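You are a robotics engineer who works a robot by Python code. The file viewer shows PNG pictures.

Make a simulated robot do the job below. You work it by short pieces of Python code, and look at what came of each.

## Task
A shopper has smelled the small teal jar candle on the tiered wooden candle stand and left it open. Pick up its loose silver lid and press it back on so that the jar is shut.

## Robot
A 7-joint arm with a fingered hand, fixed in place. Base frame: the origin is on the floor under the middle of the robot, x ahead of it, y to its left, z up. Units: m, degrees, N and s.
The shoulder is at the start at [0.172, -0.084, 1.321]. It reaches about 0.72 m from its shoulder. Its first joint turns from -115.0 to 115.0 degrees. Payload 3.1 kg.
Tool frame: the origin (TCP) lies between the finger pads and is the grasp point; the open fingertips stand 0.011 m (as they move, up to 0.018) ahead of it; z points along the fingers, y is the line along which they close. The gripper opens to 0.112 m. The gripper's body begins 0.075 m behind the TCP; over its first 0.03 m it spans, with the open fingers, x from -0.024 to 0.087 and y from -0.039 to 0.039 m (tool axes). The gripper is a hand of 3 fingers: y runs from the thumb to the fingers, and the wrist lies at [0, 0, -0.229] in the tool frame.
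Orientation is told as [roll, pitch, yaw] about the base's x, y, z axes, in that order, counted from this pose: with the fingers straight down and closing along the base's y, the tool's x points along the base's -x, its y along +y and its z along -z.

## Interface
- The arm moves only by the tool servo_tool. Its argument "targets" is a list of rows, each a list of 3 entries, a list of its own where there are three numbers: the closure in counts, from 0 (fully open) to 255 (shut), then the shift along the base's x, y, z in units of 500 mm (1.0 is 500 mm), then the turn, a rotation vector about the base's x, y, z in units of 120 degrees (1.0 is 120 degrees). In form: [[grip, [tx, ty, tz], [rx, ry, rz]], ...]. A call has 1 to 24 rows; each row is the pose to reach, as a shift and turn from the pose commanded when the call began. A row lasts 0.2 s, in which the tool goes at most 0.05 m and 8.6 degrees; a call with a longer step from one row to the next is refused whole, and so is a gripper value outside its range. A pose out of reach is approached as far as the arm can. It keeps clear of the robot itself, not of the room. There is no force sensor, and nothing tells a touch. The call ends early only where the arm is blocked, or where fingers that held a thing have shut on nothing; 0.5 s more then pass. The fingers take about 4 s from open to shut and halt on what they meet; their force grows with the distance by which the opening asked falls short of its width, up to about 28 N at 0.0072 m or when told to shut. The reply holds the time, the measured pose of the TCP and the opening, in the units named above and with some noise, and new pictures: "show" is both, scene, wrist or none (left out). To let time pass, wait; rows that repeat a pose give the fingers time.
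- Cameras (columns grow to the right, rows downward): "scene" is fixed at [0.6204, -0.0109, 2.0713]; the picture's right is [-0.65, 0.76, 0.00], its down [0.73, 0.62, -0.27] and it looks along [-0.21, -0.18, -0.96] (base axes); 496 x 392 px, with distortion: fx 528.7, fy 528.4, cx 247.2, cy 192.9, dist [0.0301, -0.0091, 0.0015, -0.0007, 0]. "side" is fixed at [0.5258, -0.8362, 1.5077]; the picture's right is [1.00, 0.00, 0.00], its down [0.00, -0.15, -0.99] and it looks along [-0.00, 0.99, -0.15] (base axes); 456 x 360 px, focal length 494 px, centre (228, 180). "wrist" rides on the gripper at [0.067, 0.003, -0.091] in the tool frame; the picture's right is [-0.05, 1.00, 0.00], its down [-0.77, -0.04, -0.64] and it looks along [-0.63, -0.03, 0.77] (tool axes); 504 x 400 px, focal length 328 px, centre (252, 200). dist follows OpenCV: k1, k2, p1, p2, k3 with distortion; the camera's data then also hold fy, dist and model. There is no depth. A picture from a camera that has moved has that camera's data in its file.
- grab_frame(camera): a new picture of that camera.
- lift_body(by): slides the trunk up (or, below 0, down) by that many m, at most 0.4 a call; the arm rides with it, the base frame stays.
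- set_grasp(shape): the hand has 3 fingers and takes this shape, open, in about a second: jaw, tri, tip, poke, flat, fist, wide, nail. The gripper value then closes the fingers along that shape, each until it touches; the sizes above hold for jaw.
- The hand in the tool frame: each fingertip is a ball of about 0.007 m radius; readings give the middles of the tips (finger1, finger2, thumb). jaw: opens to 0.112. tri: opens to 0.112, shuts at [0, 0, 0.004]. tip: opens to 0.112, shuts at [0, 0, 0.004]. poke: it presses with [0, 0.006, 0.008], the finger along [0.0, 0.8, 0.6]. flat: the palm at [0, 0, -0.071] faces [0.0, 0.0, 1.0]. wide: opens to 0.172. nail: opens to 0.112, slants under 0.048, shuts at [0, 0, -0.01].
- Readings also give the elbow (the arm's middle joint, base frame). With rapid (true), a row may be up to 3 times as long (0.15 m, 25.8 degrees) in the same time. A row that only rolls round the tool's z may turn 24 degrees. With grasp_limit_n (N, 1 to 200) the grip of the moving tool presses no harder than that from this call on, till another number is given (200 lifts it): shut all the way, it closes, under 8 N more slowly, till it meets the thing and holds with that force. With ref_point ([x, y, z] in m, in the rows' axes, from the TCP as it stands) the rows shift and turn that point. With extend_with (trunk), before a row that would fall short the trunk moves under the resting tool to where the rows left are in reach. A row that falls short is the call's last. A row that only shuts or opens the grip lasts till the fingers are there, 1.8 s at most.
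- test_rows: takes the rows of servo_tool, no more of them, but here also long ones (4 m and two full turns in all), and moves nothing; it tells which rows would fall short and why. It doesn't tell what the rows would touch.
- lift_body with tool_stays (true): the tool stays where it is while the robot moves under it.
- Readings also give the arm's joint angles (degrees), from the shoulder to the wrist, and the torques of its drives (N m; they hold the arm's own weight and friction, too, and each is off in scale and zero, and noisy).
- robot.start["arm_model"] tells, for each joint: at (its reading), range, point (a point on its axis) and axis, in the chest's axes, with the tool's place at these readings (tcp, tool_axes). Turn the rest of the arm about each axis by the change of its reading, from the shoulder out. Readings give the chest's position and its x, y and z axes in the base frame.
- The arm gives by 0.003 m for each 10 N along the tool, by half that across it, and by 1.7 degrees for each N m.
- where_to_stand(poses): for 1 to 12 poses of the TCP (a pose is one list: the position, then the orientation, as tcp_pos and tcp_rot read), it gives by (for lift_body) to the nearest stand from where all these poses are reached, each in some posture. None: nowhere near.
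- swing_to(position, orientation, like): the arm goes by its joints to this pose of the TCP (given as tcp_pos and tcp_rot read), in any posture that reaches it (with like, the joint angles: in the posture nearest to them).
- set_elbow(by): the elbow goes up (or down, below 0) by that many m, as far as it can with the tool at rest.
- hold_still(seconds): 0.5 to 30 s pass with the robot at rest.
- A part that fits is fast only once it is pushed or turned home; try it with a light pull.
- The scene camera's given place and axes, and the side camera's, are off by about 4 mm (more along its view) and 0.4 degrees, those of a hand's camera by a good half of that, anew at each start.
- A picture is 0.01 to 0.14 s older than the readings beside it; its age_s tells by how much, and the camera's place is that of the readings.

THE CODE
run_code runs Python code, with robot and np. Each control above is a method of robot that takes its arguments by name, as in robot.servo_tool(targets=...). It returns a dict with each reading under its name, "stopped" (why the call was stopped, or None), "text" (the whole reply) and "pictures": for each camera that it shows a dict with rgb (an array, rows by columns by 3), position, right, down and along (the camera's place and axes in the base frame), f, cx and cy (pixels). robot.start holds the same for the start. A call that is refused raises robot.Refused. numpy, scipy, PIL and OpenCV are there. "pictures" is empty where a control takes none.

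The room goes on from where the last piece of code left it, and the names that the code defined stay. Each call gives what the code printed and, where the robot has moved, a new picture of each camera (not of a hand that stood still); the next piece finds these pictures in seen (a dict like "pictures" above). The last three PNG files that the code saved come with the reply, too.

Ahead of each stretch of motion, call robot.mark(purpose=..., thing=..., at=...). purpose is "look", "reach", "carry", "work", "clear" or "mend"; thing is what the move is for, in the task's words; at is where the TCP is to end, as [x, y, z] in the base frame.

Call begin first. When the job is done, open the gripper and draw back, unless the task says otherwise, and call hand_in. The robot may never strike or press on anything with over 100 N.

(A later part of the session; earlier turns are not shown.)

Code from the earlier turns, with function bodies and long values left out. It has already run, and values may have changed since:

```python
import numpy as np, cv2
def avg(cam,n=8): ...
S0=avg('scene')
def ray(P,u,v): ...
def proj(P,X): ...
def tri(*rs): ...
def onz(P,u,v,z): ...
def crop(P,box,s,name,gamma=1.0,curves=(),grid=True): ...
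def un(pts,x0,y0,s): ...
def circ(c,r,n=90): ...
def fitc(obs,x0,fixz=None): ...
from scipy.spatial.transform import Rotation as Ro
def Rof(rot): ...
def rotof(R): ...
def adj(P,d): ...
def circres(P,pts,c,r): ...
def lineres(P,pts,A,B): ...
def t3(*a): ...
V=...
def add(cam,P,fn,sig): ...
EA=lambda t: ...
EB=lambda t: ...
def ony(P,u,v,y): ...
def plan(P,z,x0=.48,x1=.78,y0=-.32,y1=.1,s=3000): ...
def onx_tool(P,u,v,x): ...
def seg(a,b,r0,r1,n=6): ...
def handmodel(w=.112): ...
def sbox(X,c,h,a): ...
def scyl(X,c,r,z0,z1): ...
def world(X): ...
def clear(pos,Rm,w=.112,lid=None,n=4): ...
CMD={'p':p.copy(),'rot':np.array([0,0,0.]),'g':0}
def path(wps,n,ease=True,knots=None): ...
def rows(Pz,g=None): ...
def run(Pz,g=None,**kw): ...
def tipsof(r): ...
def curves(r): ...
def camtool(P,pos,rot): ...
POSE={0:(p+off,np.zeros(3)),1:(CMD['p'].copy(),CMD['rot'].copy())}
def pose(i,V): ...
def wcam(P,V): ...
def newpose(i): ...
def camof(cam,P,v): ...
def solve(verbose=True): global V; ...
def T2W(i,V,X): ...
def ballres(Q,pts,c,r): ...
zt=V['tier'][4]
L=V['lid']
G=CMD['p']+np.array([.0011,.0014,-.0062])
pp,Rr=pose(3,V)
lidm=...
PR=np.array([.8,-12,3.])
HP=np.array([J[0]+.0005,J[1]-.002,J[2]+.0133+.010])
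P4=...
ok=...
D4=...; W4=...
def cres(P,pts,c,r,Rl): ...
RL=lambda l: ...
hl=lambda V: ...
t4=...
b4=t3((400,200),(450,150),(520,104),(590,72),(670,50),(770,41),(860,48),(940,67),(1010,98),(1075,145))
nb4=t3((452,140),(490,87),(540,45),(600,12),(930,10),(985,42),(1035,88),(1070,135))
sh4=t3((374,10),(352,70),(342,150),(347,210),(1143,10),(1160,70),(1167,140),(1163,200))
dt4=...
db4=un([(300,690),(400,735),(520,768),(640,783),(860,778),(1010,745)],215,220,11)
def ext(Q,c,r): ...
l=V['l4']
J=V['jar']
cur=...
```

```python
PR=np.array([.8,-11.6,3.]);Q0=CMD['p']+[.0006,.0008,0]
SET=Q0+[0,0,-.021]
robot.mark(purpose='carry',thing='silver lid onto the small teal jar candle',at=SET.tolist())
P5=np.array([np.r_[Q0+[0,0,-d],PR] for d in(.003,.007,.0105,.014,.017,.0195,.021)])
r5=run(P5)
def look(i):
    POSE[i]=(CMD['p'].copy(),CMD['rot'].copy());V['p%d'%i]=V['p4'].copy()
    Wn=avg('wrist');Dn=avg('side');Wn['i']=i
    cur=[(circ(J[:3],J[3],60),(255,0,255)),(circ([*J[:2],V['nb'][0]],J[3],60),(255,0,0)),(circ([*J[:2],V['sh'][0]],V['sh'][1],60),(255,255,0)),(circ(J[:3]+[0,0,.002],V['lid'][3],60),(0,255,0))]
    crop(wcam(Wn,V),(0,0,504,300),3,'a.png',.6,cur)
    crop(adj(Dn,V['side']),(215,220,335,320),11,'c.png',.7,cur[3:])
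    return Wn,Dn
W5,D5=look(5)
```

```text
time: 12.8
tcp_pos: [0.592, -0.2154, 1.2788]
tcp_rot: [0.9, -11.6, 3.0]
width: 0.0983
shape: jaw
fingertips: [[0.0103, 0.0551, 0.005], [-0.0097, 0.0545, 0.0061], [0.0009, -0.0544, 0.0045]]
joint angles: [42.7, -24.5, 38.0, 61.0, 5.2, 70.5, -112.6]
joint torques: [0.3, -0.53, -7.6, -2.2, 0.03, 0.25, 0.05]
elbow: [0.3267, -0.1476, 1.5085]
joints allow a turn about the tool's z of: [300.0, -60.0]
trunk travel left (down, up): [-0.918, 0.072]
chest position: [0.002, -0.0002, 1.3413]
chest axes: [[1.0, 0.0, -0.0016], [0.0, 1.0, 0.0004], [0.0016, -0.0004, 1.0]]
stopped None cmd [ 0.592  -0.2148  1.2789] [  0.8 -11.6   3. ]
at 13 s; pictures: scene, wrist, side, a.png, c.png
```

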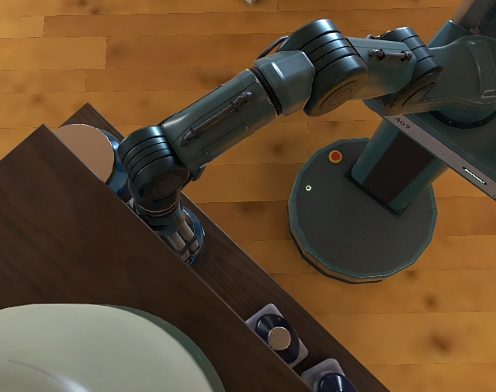

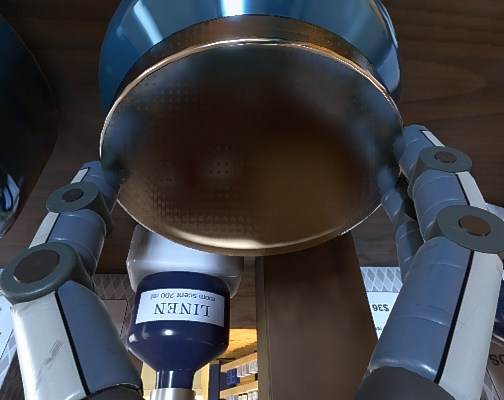

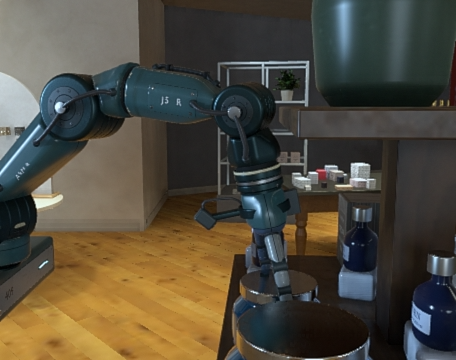

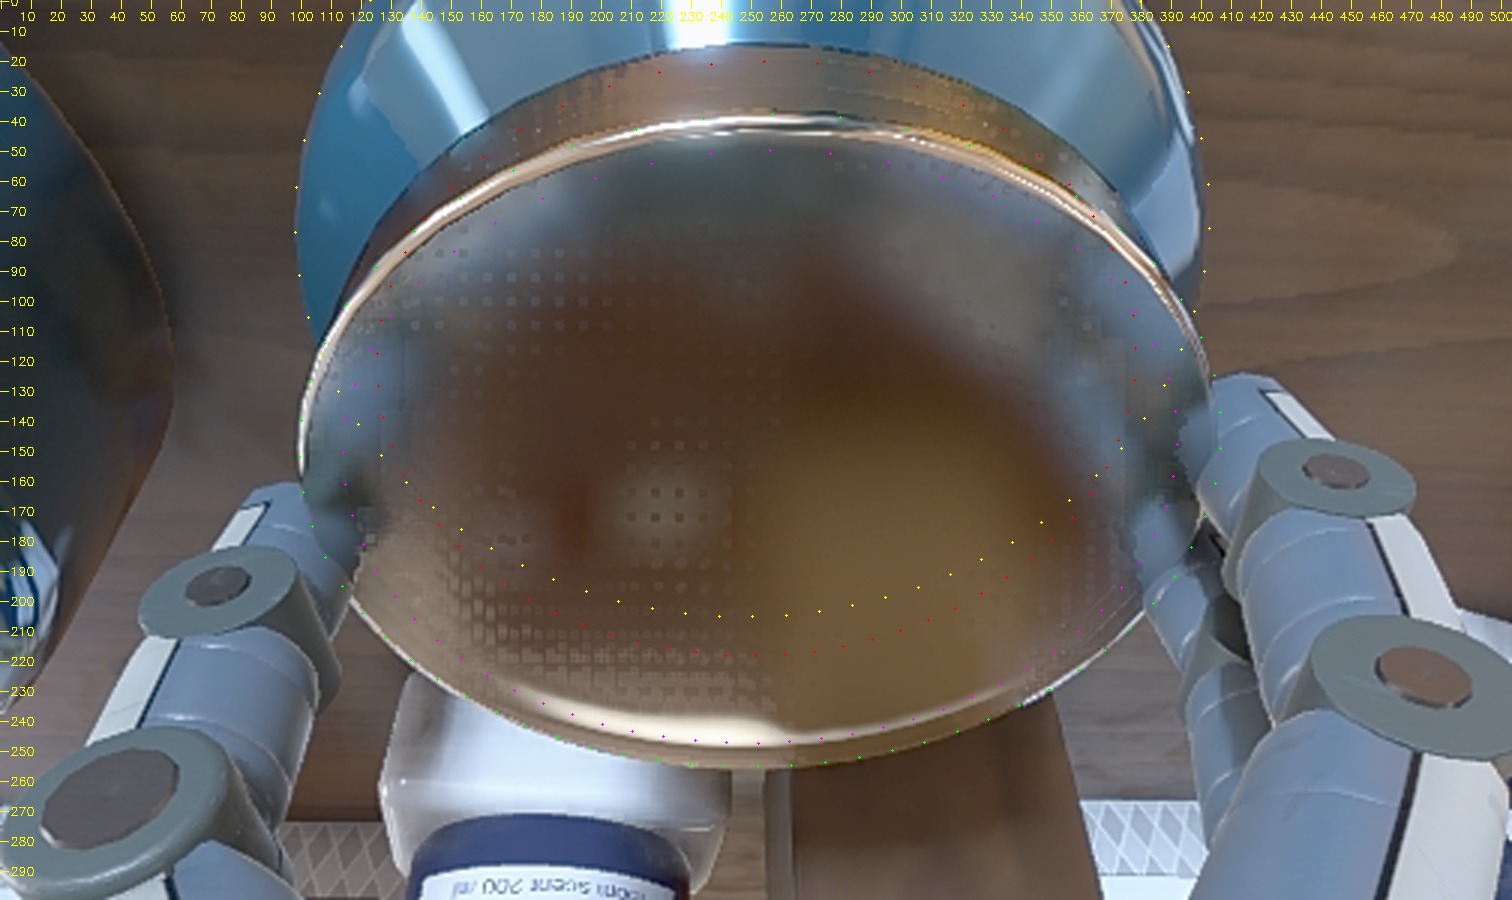

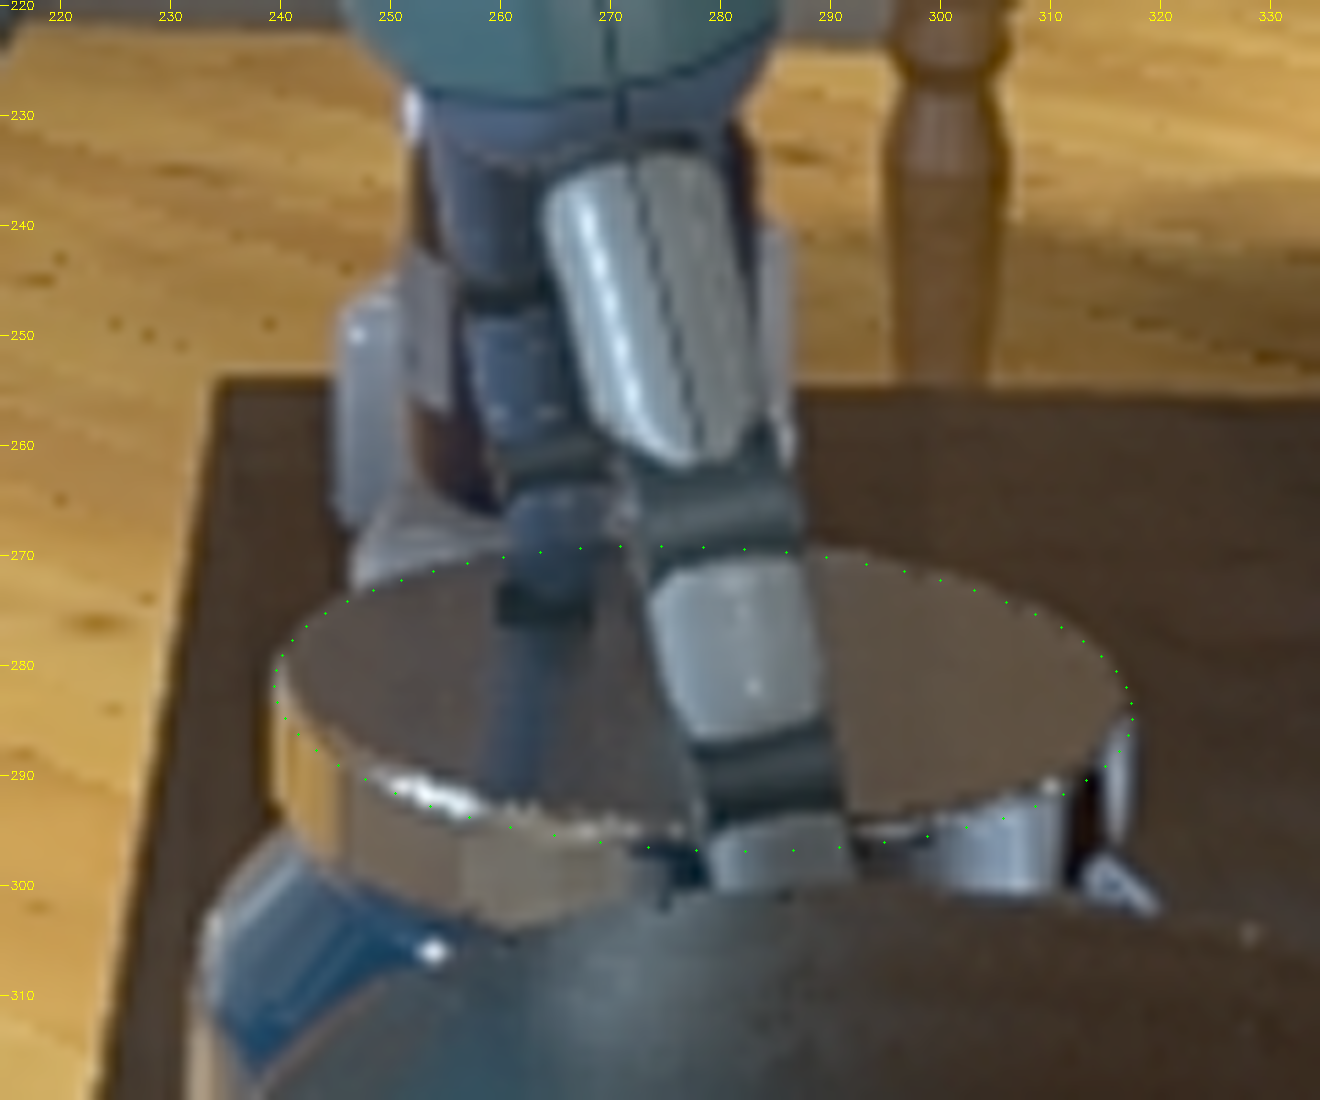

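```python
robot.mark(purpose='work',thing='press the silver lid home on the jar',at=(SET+[0,0,-.002]).tolist())
P6=np.array([np.r_[SET+[0,0,-d],PR] for d in(.002,.004,.006,.0075,.008)])
r6=run(P6,grasp_limit_n=28)
W6,D6=look(6)
```

```text
time: 13.9
tcp_pos: [0.5926, -0.2157, 1.2773]
tcp_rot: [1.0, -11.9, 3.0]
width: 0.0964
shape: jaw
fingertips: [[0.0103, 0.0551, 0.005], [-0.01, 0.053, 0.0054], [0.0002, -0.054, 0.0043]]
joint angles: [42.9, -24.6, 38.3, 61.3, 5.5, 69.6, -112.8]
joint torques: [0.34, -0.82, -2.77, 1.5, -0.31, 1.07, 0.04]
elbow: [0.327, -0.1507, 1.5088]
joints allow a turn about the tool's z of: [300.0, -60.0]
trunk travel left (down, up): [-0.918, 0.072]
chest position: [0.0013, 0.0003, 1.3425]
chest axes: [[1.0, 0.0, -0.0007], [0.0, 1.0, 0.0], [0.0007, 0.0, 1.0]]
stopped None cmd [ 0.592  -0.2148  1.2709] [  0.8 -11.6   3. ]
at 14 s; pictures: scene, wrist, side, a.png, c.png
```

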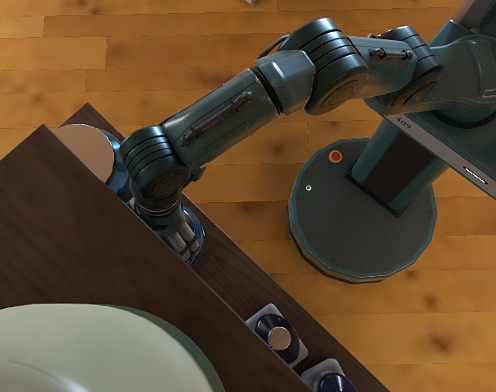

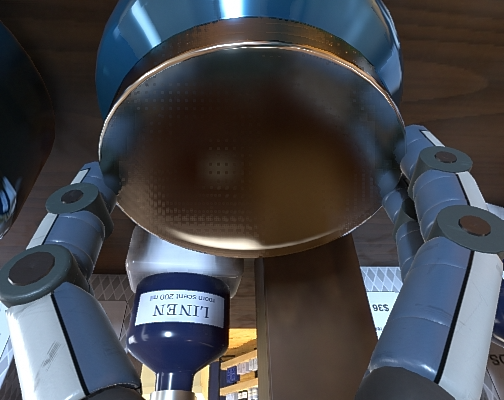

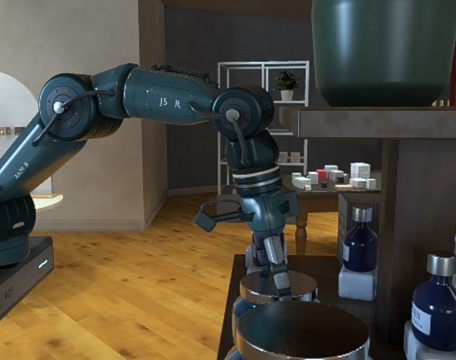

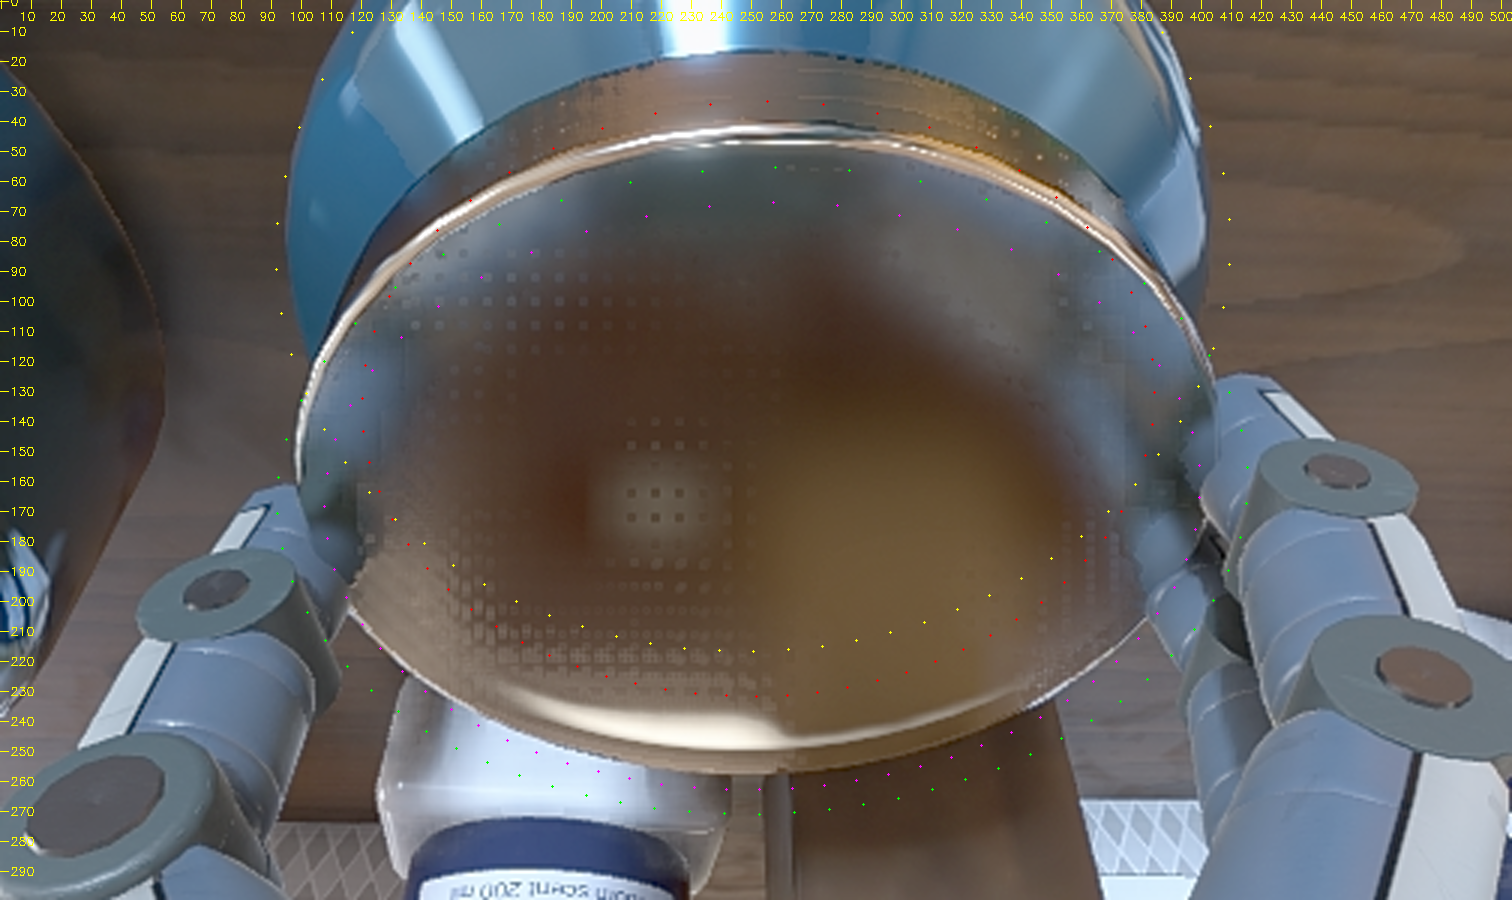

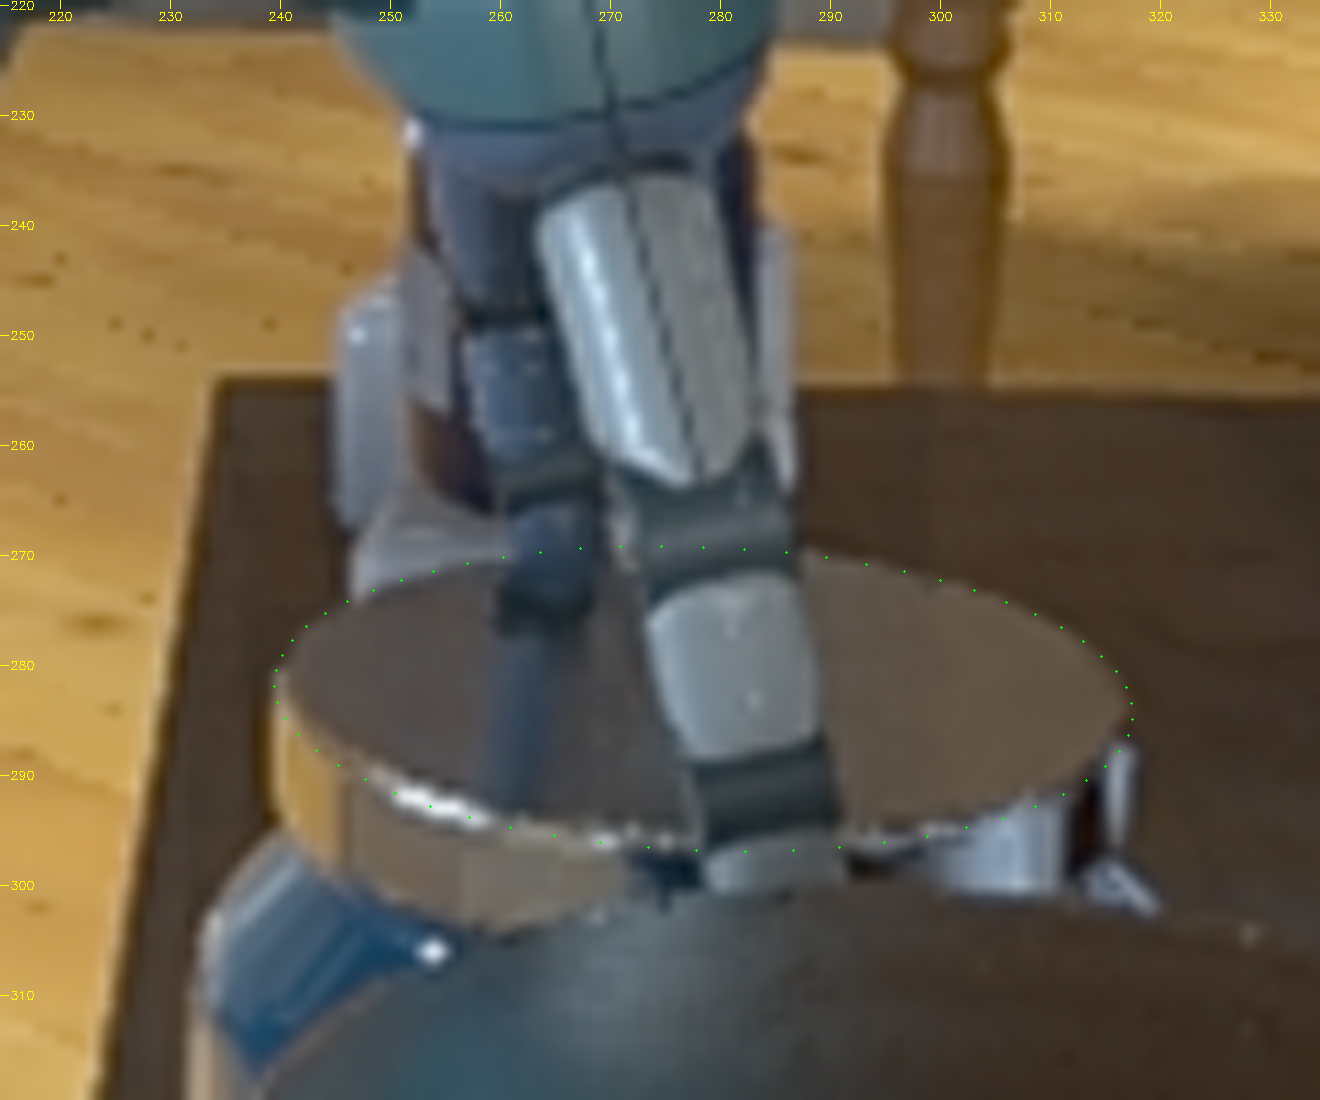

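```python
P7=np.array([np.r_[SET+[0,0,-d],PR] for d in(.0105,.013,.0145)])
r7=run(P7)
W7,D7=look(7)
```

```text
time: 14.8
tcp_pos: [0.5927, -0.2151, 1.2752]
tcp_rot: [0.9, -12.2, 3.1]
width: 0.0959
shape: jaw
fingertips: [[0.0103, 0.0551, 0.005], [-0.01, 0.053, 0.0054], [0.0002, -0.054, 0.0043]]
joint angles: [43.1, -24.8, 38.3, 61.9, 5.6, 68.8, -112.9]
joint torques: [0.69, -0.46, 1.12, 4.3, -0.52, 1.69, 0.03]
elbow: [0.3253, -0.1512, 1.5057]
joints allow a turn about the tool's z of: [300.0, -60.0]
trunk travel left (down, up): [-0.918, 0.072]
chest position: [0.0005, -0.0002, 1.3411]
chest axes: [[1.0, 0.0, -0.0001], [0.0, 1.0, -0.0002], [0.0001, 0.0002, 1.0]]
stopped None cmd [ 0.592  -0.2148  1.2644] [  0.8 -11.6   3. ]
at 15 s; pictures: scene, wrist, side, a.png, c.png
```

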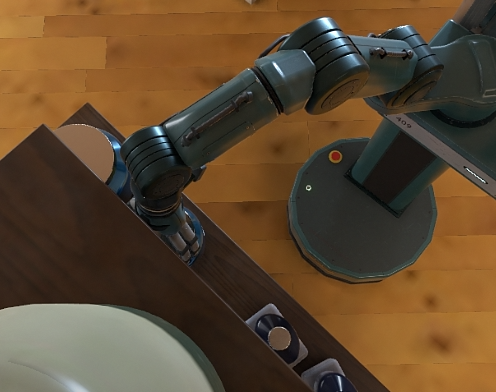

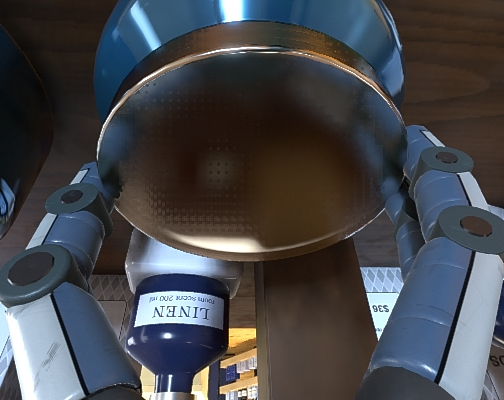

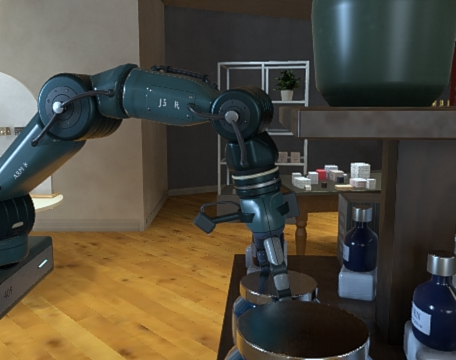

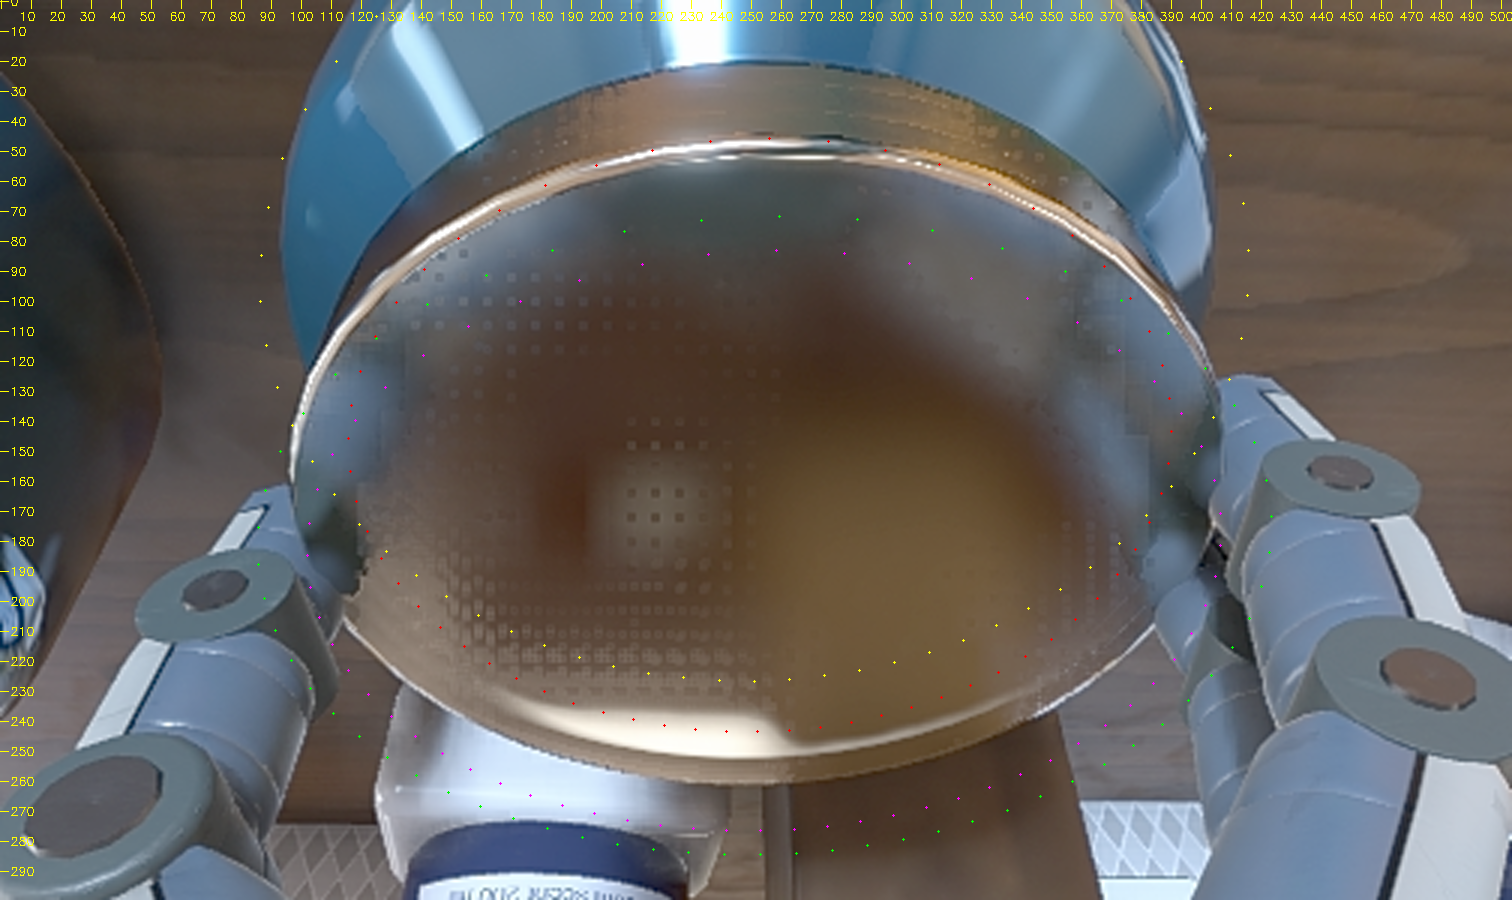

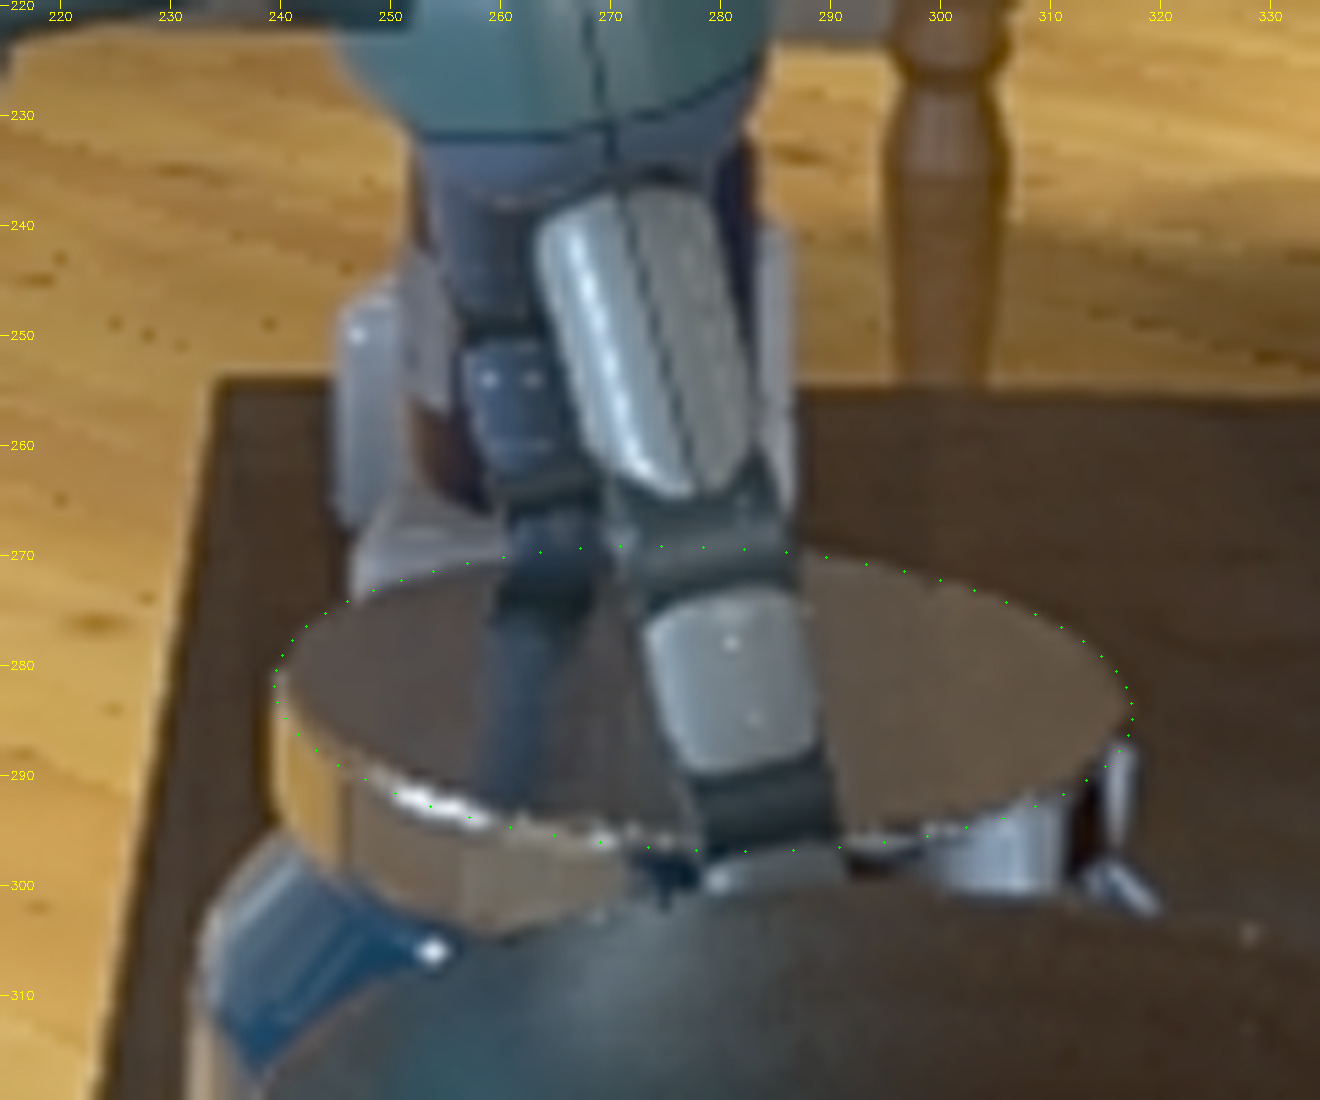

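```python
robot.mark(purpose='work',thing='light pull to check that the silver lid holds',at=[float(SET[0]),float(SET[1]),1.2783])
P8=np.array([np.r_[SET[0],SET[1],z,PR] for z in(1.269,1.274,1.277,1.2783)])
r8=run(P8)
W8,D8=look(8)
def shift(A,B,box):
    x0,y0,x1,y1=box;a=cv2.cvtColor(A['rgb'],cv2.COLOR_RGB2GRAY).astype(np.float32);b=cv2.cvtColor(B['rgb'],cv2.COLOR_RGB2GRAY).astype(np.float32)
    up=lambda im:cv2.resize(im,None,fx=10,fy=10,interpolation=cv2.INTER_CUBIC)
    m=cv2.matchTemplate(up(b[y0-5:y1+5,x0-2:x1+2]),up(a[y0-2:y1+2,x0-2:x1+2])[20:-20,20:-20],cv2.TM_CCOEFF_NORMED);_,s,_,l=cv2.minMaxLoc(m);return round(l[0]/10-2,1),round(l[1]/10-5,1),round(s,2)
BX=dict(lid_far=(292,266,314,280),lid_left=(238,272,252,290),lid_near=(246,288,268,298),jar=(230,297,242,312),jarspot=(250,303,258,310),hand=(255,222,285,240),ref=(340,240,375,300))
for k,b in BX.items(): print(k,shift(D7,D5,b),shift(D7,D6,b),shift(D7,D8,b))
```

```text
time: 15.7
tcp_pos: [0.5922, -0.2148, 1.2757]
tcp_rot: [1.0, -11.4, 3.0]
width: 0.0957
shape: jaw
fingertips: [[0.0103, 0.0551, 0.005], [-0.01, 0.053, 0.0054], [0.0002, -0.054, 0.0043]]
joint angles: [42.7, -24.5, 38.1, 61.2, 5.3, 70.3, -112.7]
joint torques: [-0.59, 0.32, -10.96, -4.68, 0.09, -0.03, 0.03]
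elbow: [0.3255, -0.1457, 1.5056]
joints allow a turn about the tool's z of: [300.0, -60.0]
trunk travel left (down, up): [-0.918, 0.072]
chest position: [0.0024, -0.0009, 1.3414]
chest axes: [[1.0, 0.0, -0.0023], [0.0, 1.0, 0.0007], [0.0023, -0.0007, 1.0]]
stopped None cmd [ 0.592  -0.2148  1.2783] [  0.8 -11.6   3. ]
lid_far (-0.8, -1.0, 0.99) (0.0, 0.0, 1.0) (-0.1, -0.1, 0.99)
lid_left (0.0, -0.7, 0.99) (0.0, 0.0, 1.0) (0.0, 0.0, 1.0)
lid_near (-0.3, -0.9, 0.97) (0.0, 0.0, 1.0) (0.0, 0.0, 1.0)
jar (0.0, 0.0, 1.0) (0.0, 0.0, 1.0) (0.0, 0.0, 1.0)
jarspot (0.1, 0.0, 0.98) (0.0, 0.0, 1.0) (0.0, 0.0, 1.0)
hand (0.3, -2.9, 0.84) (0.1, -1.1, 0.95) (0.7, -0.9, 0.88)
ref (0.0, 0.0, 1.0) (0.0, 0.0, 1.0) (0.0, 0.0, 1.0)
at 16 s; pictures: scene, wrist, side, a.png, c.png
```

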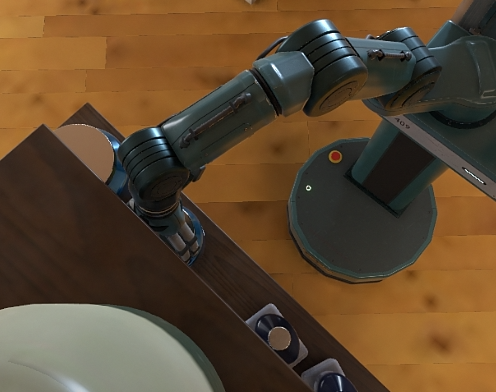

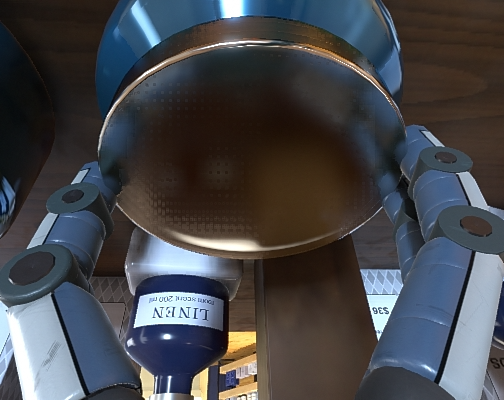

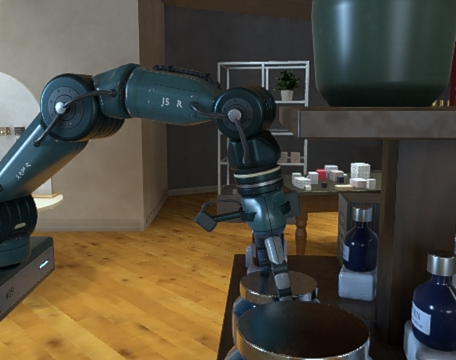

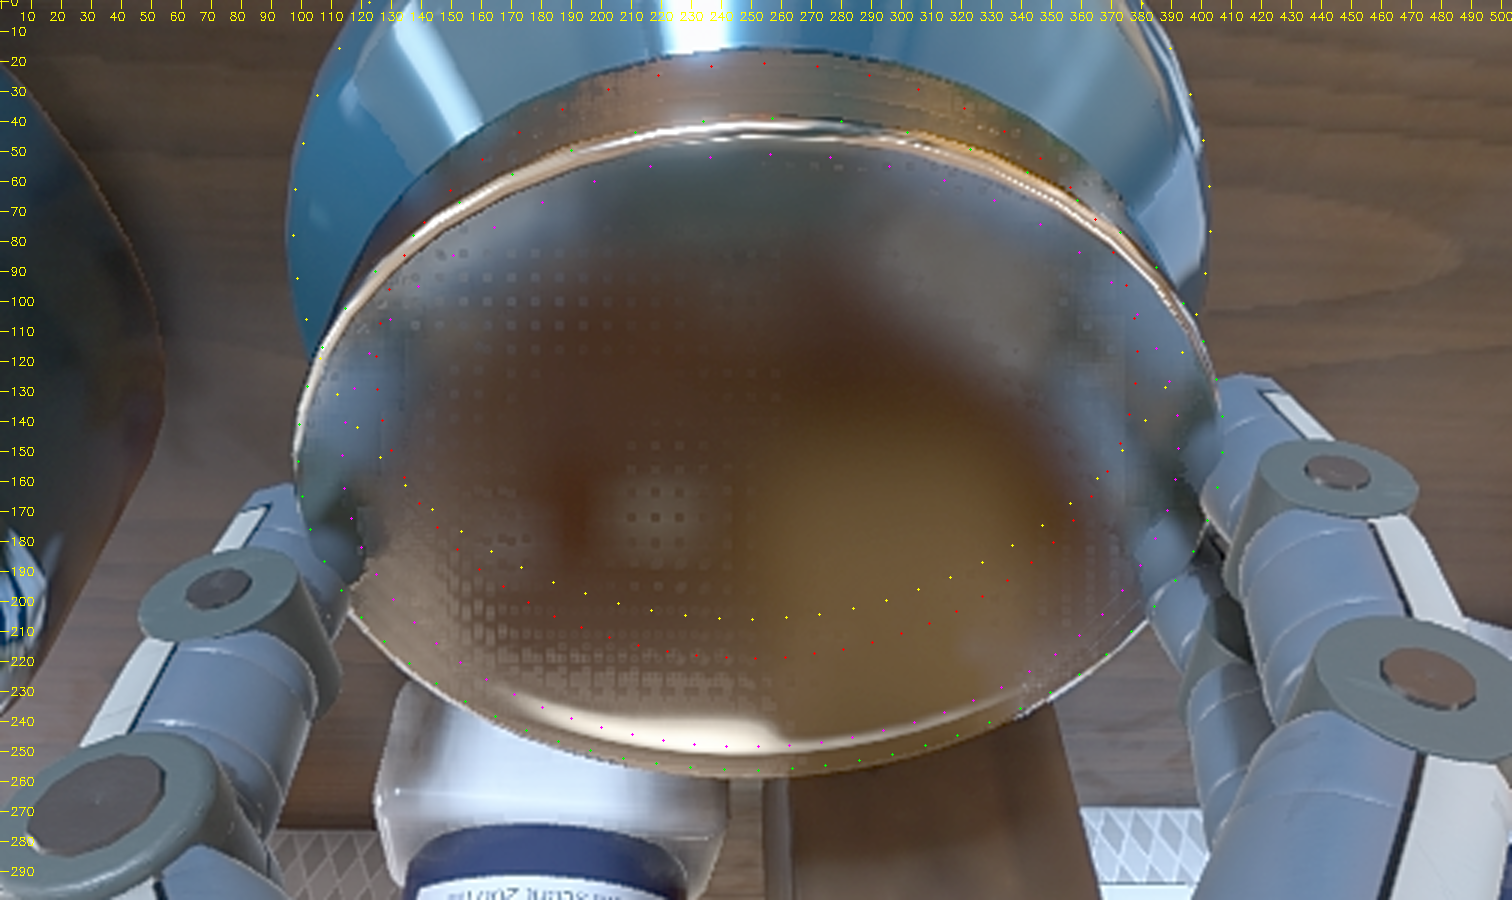

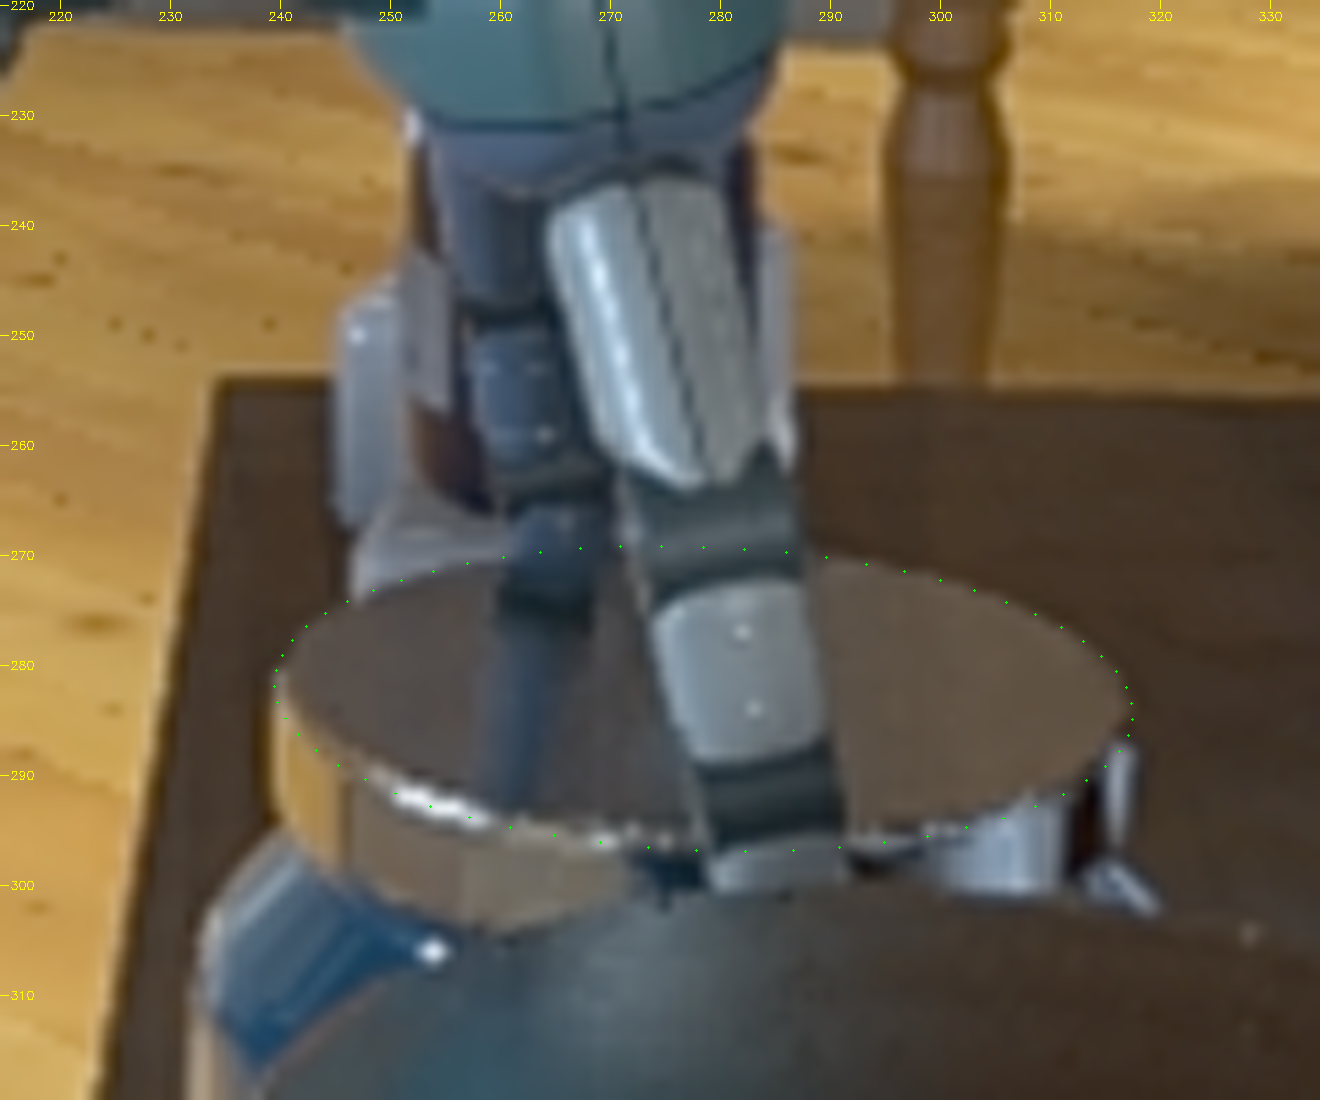

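```python
END=np.array([.455,-.195,1.375]);REL=np.r_[SET[0],SET[1],1.2773]
robot.mark(purpose='clear',thing='shut teal jar candle',at=END.tolist())
P9=np.vstack([np.r_[REL,PR],path([(REL+[-.012,0,.026],PR),(END,[0,-11.6,3])],9)])
ok=True
for i,q in enumerate(P9):
    H=handmodel(.112);X=np.vstack([H['f1'],H['f2'],H['th']]);c=clear(q[:3],Rof(q[3:]),n=2);cl=(scyl(X[:,:3]@Rof(q[3:]).T+q[:3],J,.0503,1.266,1.2795)-X[:,3]).min()
    print(np.round(q,4),c,round(cl,4));ok&=c[0][0]>.003 and cl>.002
if ok:
    r9=run(P9[:1],g=0)
    if r9['width']>.108:
        r10=run(P9[1:],g=0)
        S9=avg('scene');D9=avg('side');W9=avg('wrist')
        crop(S9,(40,100,370,392),4,'a.png',.7,grid=False)
        crop(D9,(205,180,385,360),6,'b.png',.7,grid=False)
        crop(W9,(0,0,504,400),2,'c.png',.7,grid=False)
        for k,b in BX.items(): print(k,shift(D7,D9,b))
        for k,b in dict(bottle=(255,302,308,360),bottle2=(305,358,350,385),big=(70,122,135,185),jar=(196,222,208,250)).items(): print(k,shift(S0,S9,b))
```

```text
[  0.592   -0.2148   1.2773   0.8    -11.6      3.    ] [(0.0079, 'f1', 'jar'), (0.0085, 'f2', 'jar')] 0.0037
[  0.588   -0.2148   1.2887   0.8    -11.6      3.    ] [(0.0106, 'f1', 'jar'), (0.0115, 'th', 'jar')] 0.0061
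[  0.5801  -0.2148   1.3033   0.8    -11.6      3.    ] [(0.0206, 'th', 'jar'), (0.0212, 'f1', 'jar')] 0.0161
[  0.5675  -0.2143   1.3179   0.7798 -11.6      3.    ] [(0.0314, 'neck', 'top'), (0.0339, 'th', 'jar')] 0.0298
[  0.5509  -0.2126   1.3336   0.7106 -11.6      3.    ] [(0.034, 'nub', 'top'), (0.045, 'neck', 'top')] 0.0463
[  0.5309  -0.2096   1.3482   0.5905 -11.6      3.    ] [(0.047, 'nub', 'top'), (0.0639, 'neck', 'top')] 0.0638
[  0.5088  -0.2057   1.3602   0.4321 -11.6      3.    ] [(0.0667, 'nub', 'top'), (0.0855, 'th', 'jar')] 0.0812
[  0.4867  -0.2014   1.3684   0.2595 -11.6      3.    ] [(0.0873, 'nub', 'top'), (0.102, 'th', 'jar')] 0.0976
[  0.4676  -0.1976   1.373    0.1043 -11.6      3.    ] [(0.1061, 'nub', 'top'), (0.1158, 'th', 'jar')] 0.1113
[  0.455  -0.195   1.375   0.    -11.6     3.   ] [(0.1188, 'nub', 'top'), (0.1248, 'th', 'jar')] 0.1203
time: 17.0
tcp_pos: [0.5925, -0.2153, 1.2754]
tcp_rot: [0.8, -11.5, 2.9]
width: 0.1119
shape: jaw
fingertips: [[0.0103, 0.0633, 0.0048], [-0.0094, 0.0619, 0.0047], [-0.0001, -0.064, 0.0035]]
joint angles: [42.6, -24.4, 38.1, 61.2, 5.2, 70.3, -112.6]
joint torques: [0.24, -0.11, -8.36, -3.07, 0.1, -0.18, -0.06]
elbow: [0.3255, -0.1457, 1.5056]
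joints allow a turn about the tool's z of: [300.0, -60.0]
trunk travel left (down, up): [-0.918, 0.072]
chest position: [0.002, -0.0014, 1.3421]
chest axes: [[1.0, 0.0, -0.0017], [0.0, 1.0, 0.0004], [0.0017, -0.0004, 1.0]]
stopped None cmd [ 0.592  -0.2148  1.2773] [  0.8 -11.6   3. ]
time: 19.2
tcp_pos: [0.4545, -0.1962, 1.3748]
tcp_rot: [0.2, -11.6, 3.1]
width: 0.1114
shape: jaw
fingertips: [[0.0103, 0.0633, 0.0048], [-0.01, 0.0629, 0.0041], [-0.0001, -0.064, 0.0035]]
joint angles: [55.5, -38.2, 4.8, 87.2, 4.4, 77.3, -110.9]
joint torques: [-0.3, -0.13, -4.64, -3.06, 0.11, -0.09, -0.03]
elbow: [0.1919, -0.131, 1.5739]
joints allow a turn about the tool's z of: [310.0, -60.0]
trunk travel left (down, up): [-0.918, 0.072]
chest position: [0.0009, -0.0013, 1.342]
chest axes: [[1.0, 0.0, -0.0007], [0.0, 1.0, 0.0004], [0.0007, -0.0004, 1.0]]
stopped None cmd [ 0.455 -0.195  1.375] [  0.  -11.6   3. ]
lid_far (-0.1, 0.0, 0.99)
lid_left (0.0, 0.1, 0.98)
lid_near (0.0, 0.0, 0.94)
jar (-0.1, 0.0, 0.96)
jarspot (0.0, 0.0, 0.96)
hand (-1.7, -3.6, 0.47)
ref (0.0, 0.0, 1.0)
bottle (0.0, 0.0, 0.99)
bottle2 (0.0, 0.0, 0.99)
big (0.0, 0.0, 1.0)
jar (0.0, -0.1, 0.94)
at 19 s; pictures: scene, wrist, side, a.png, b.png, c.png
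```

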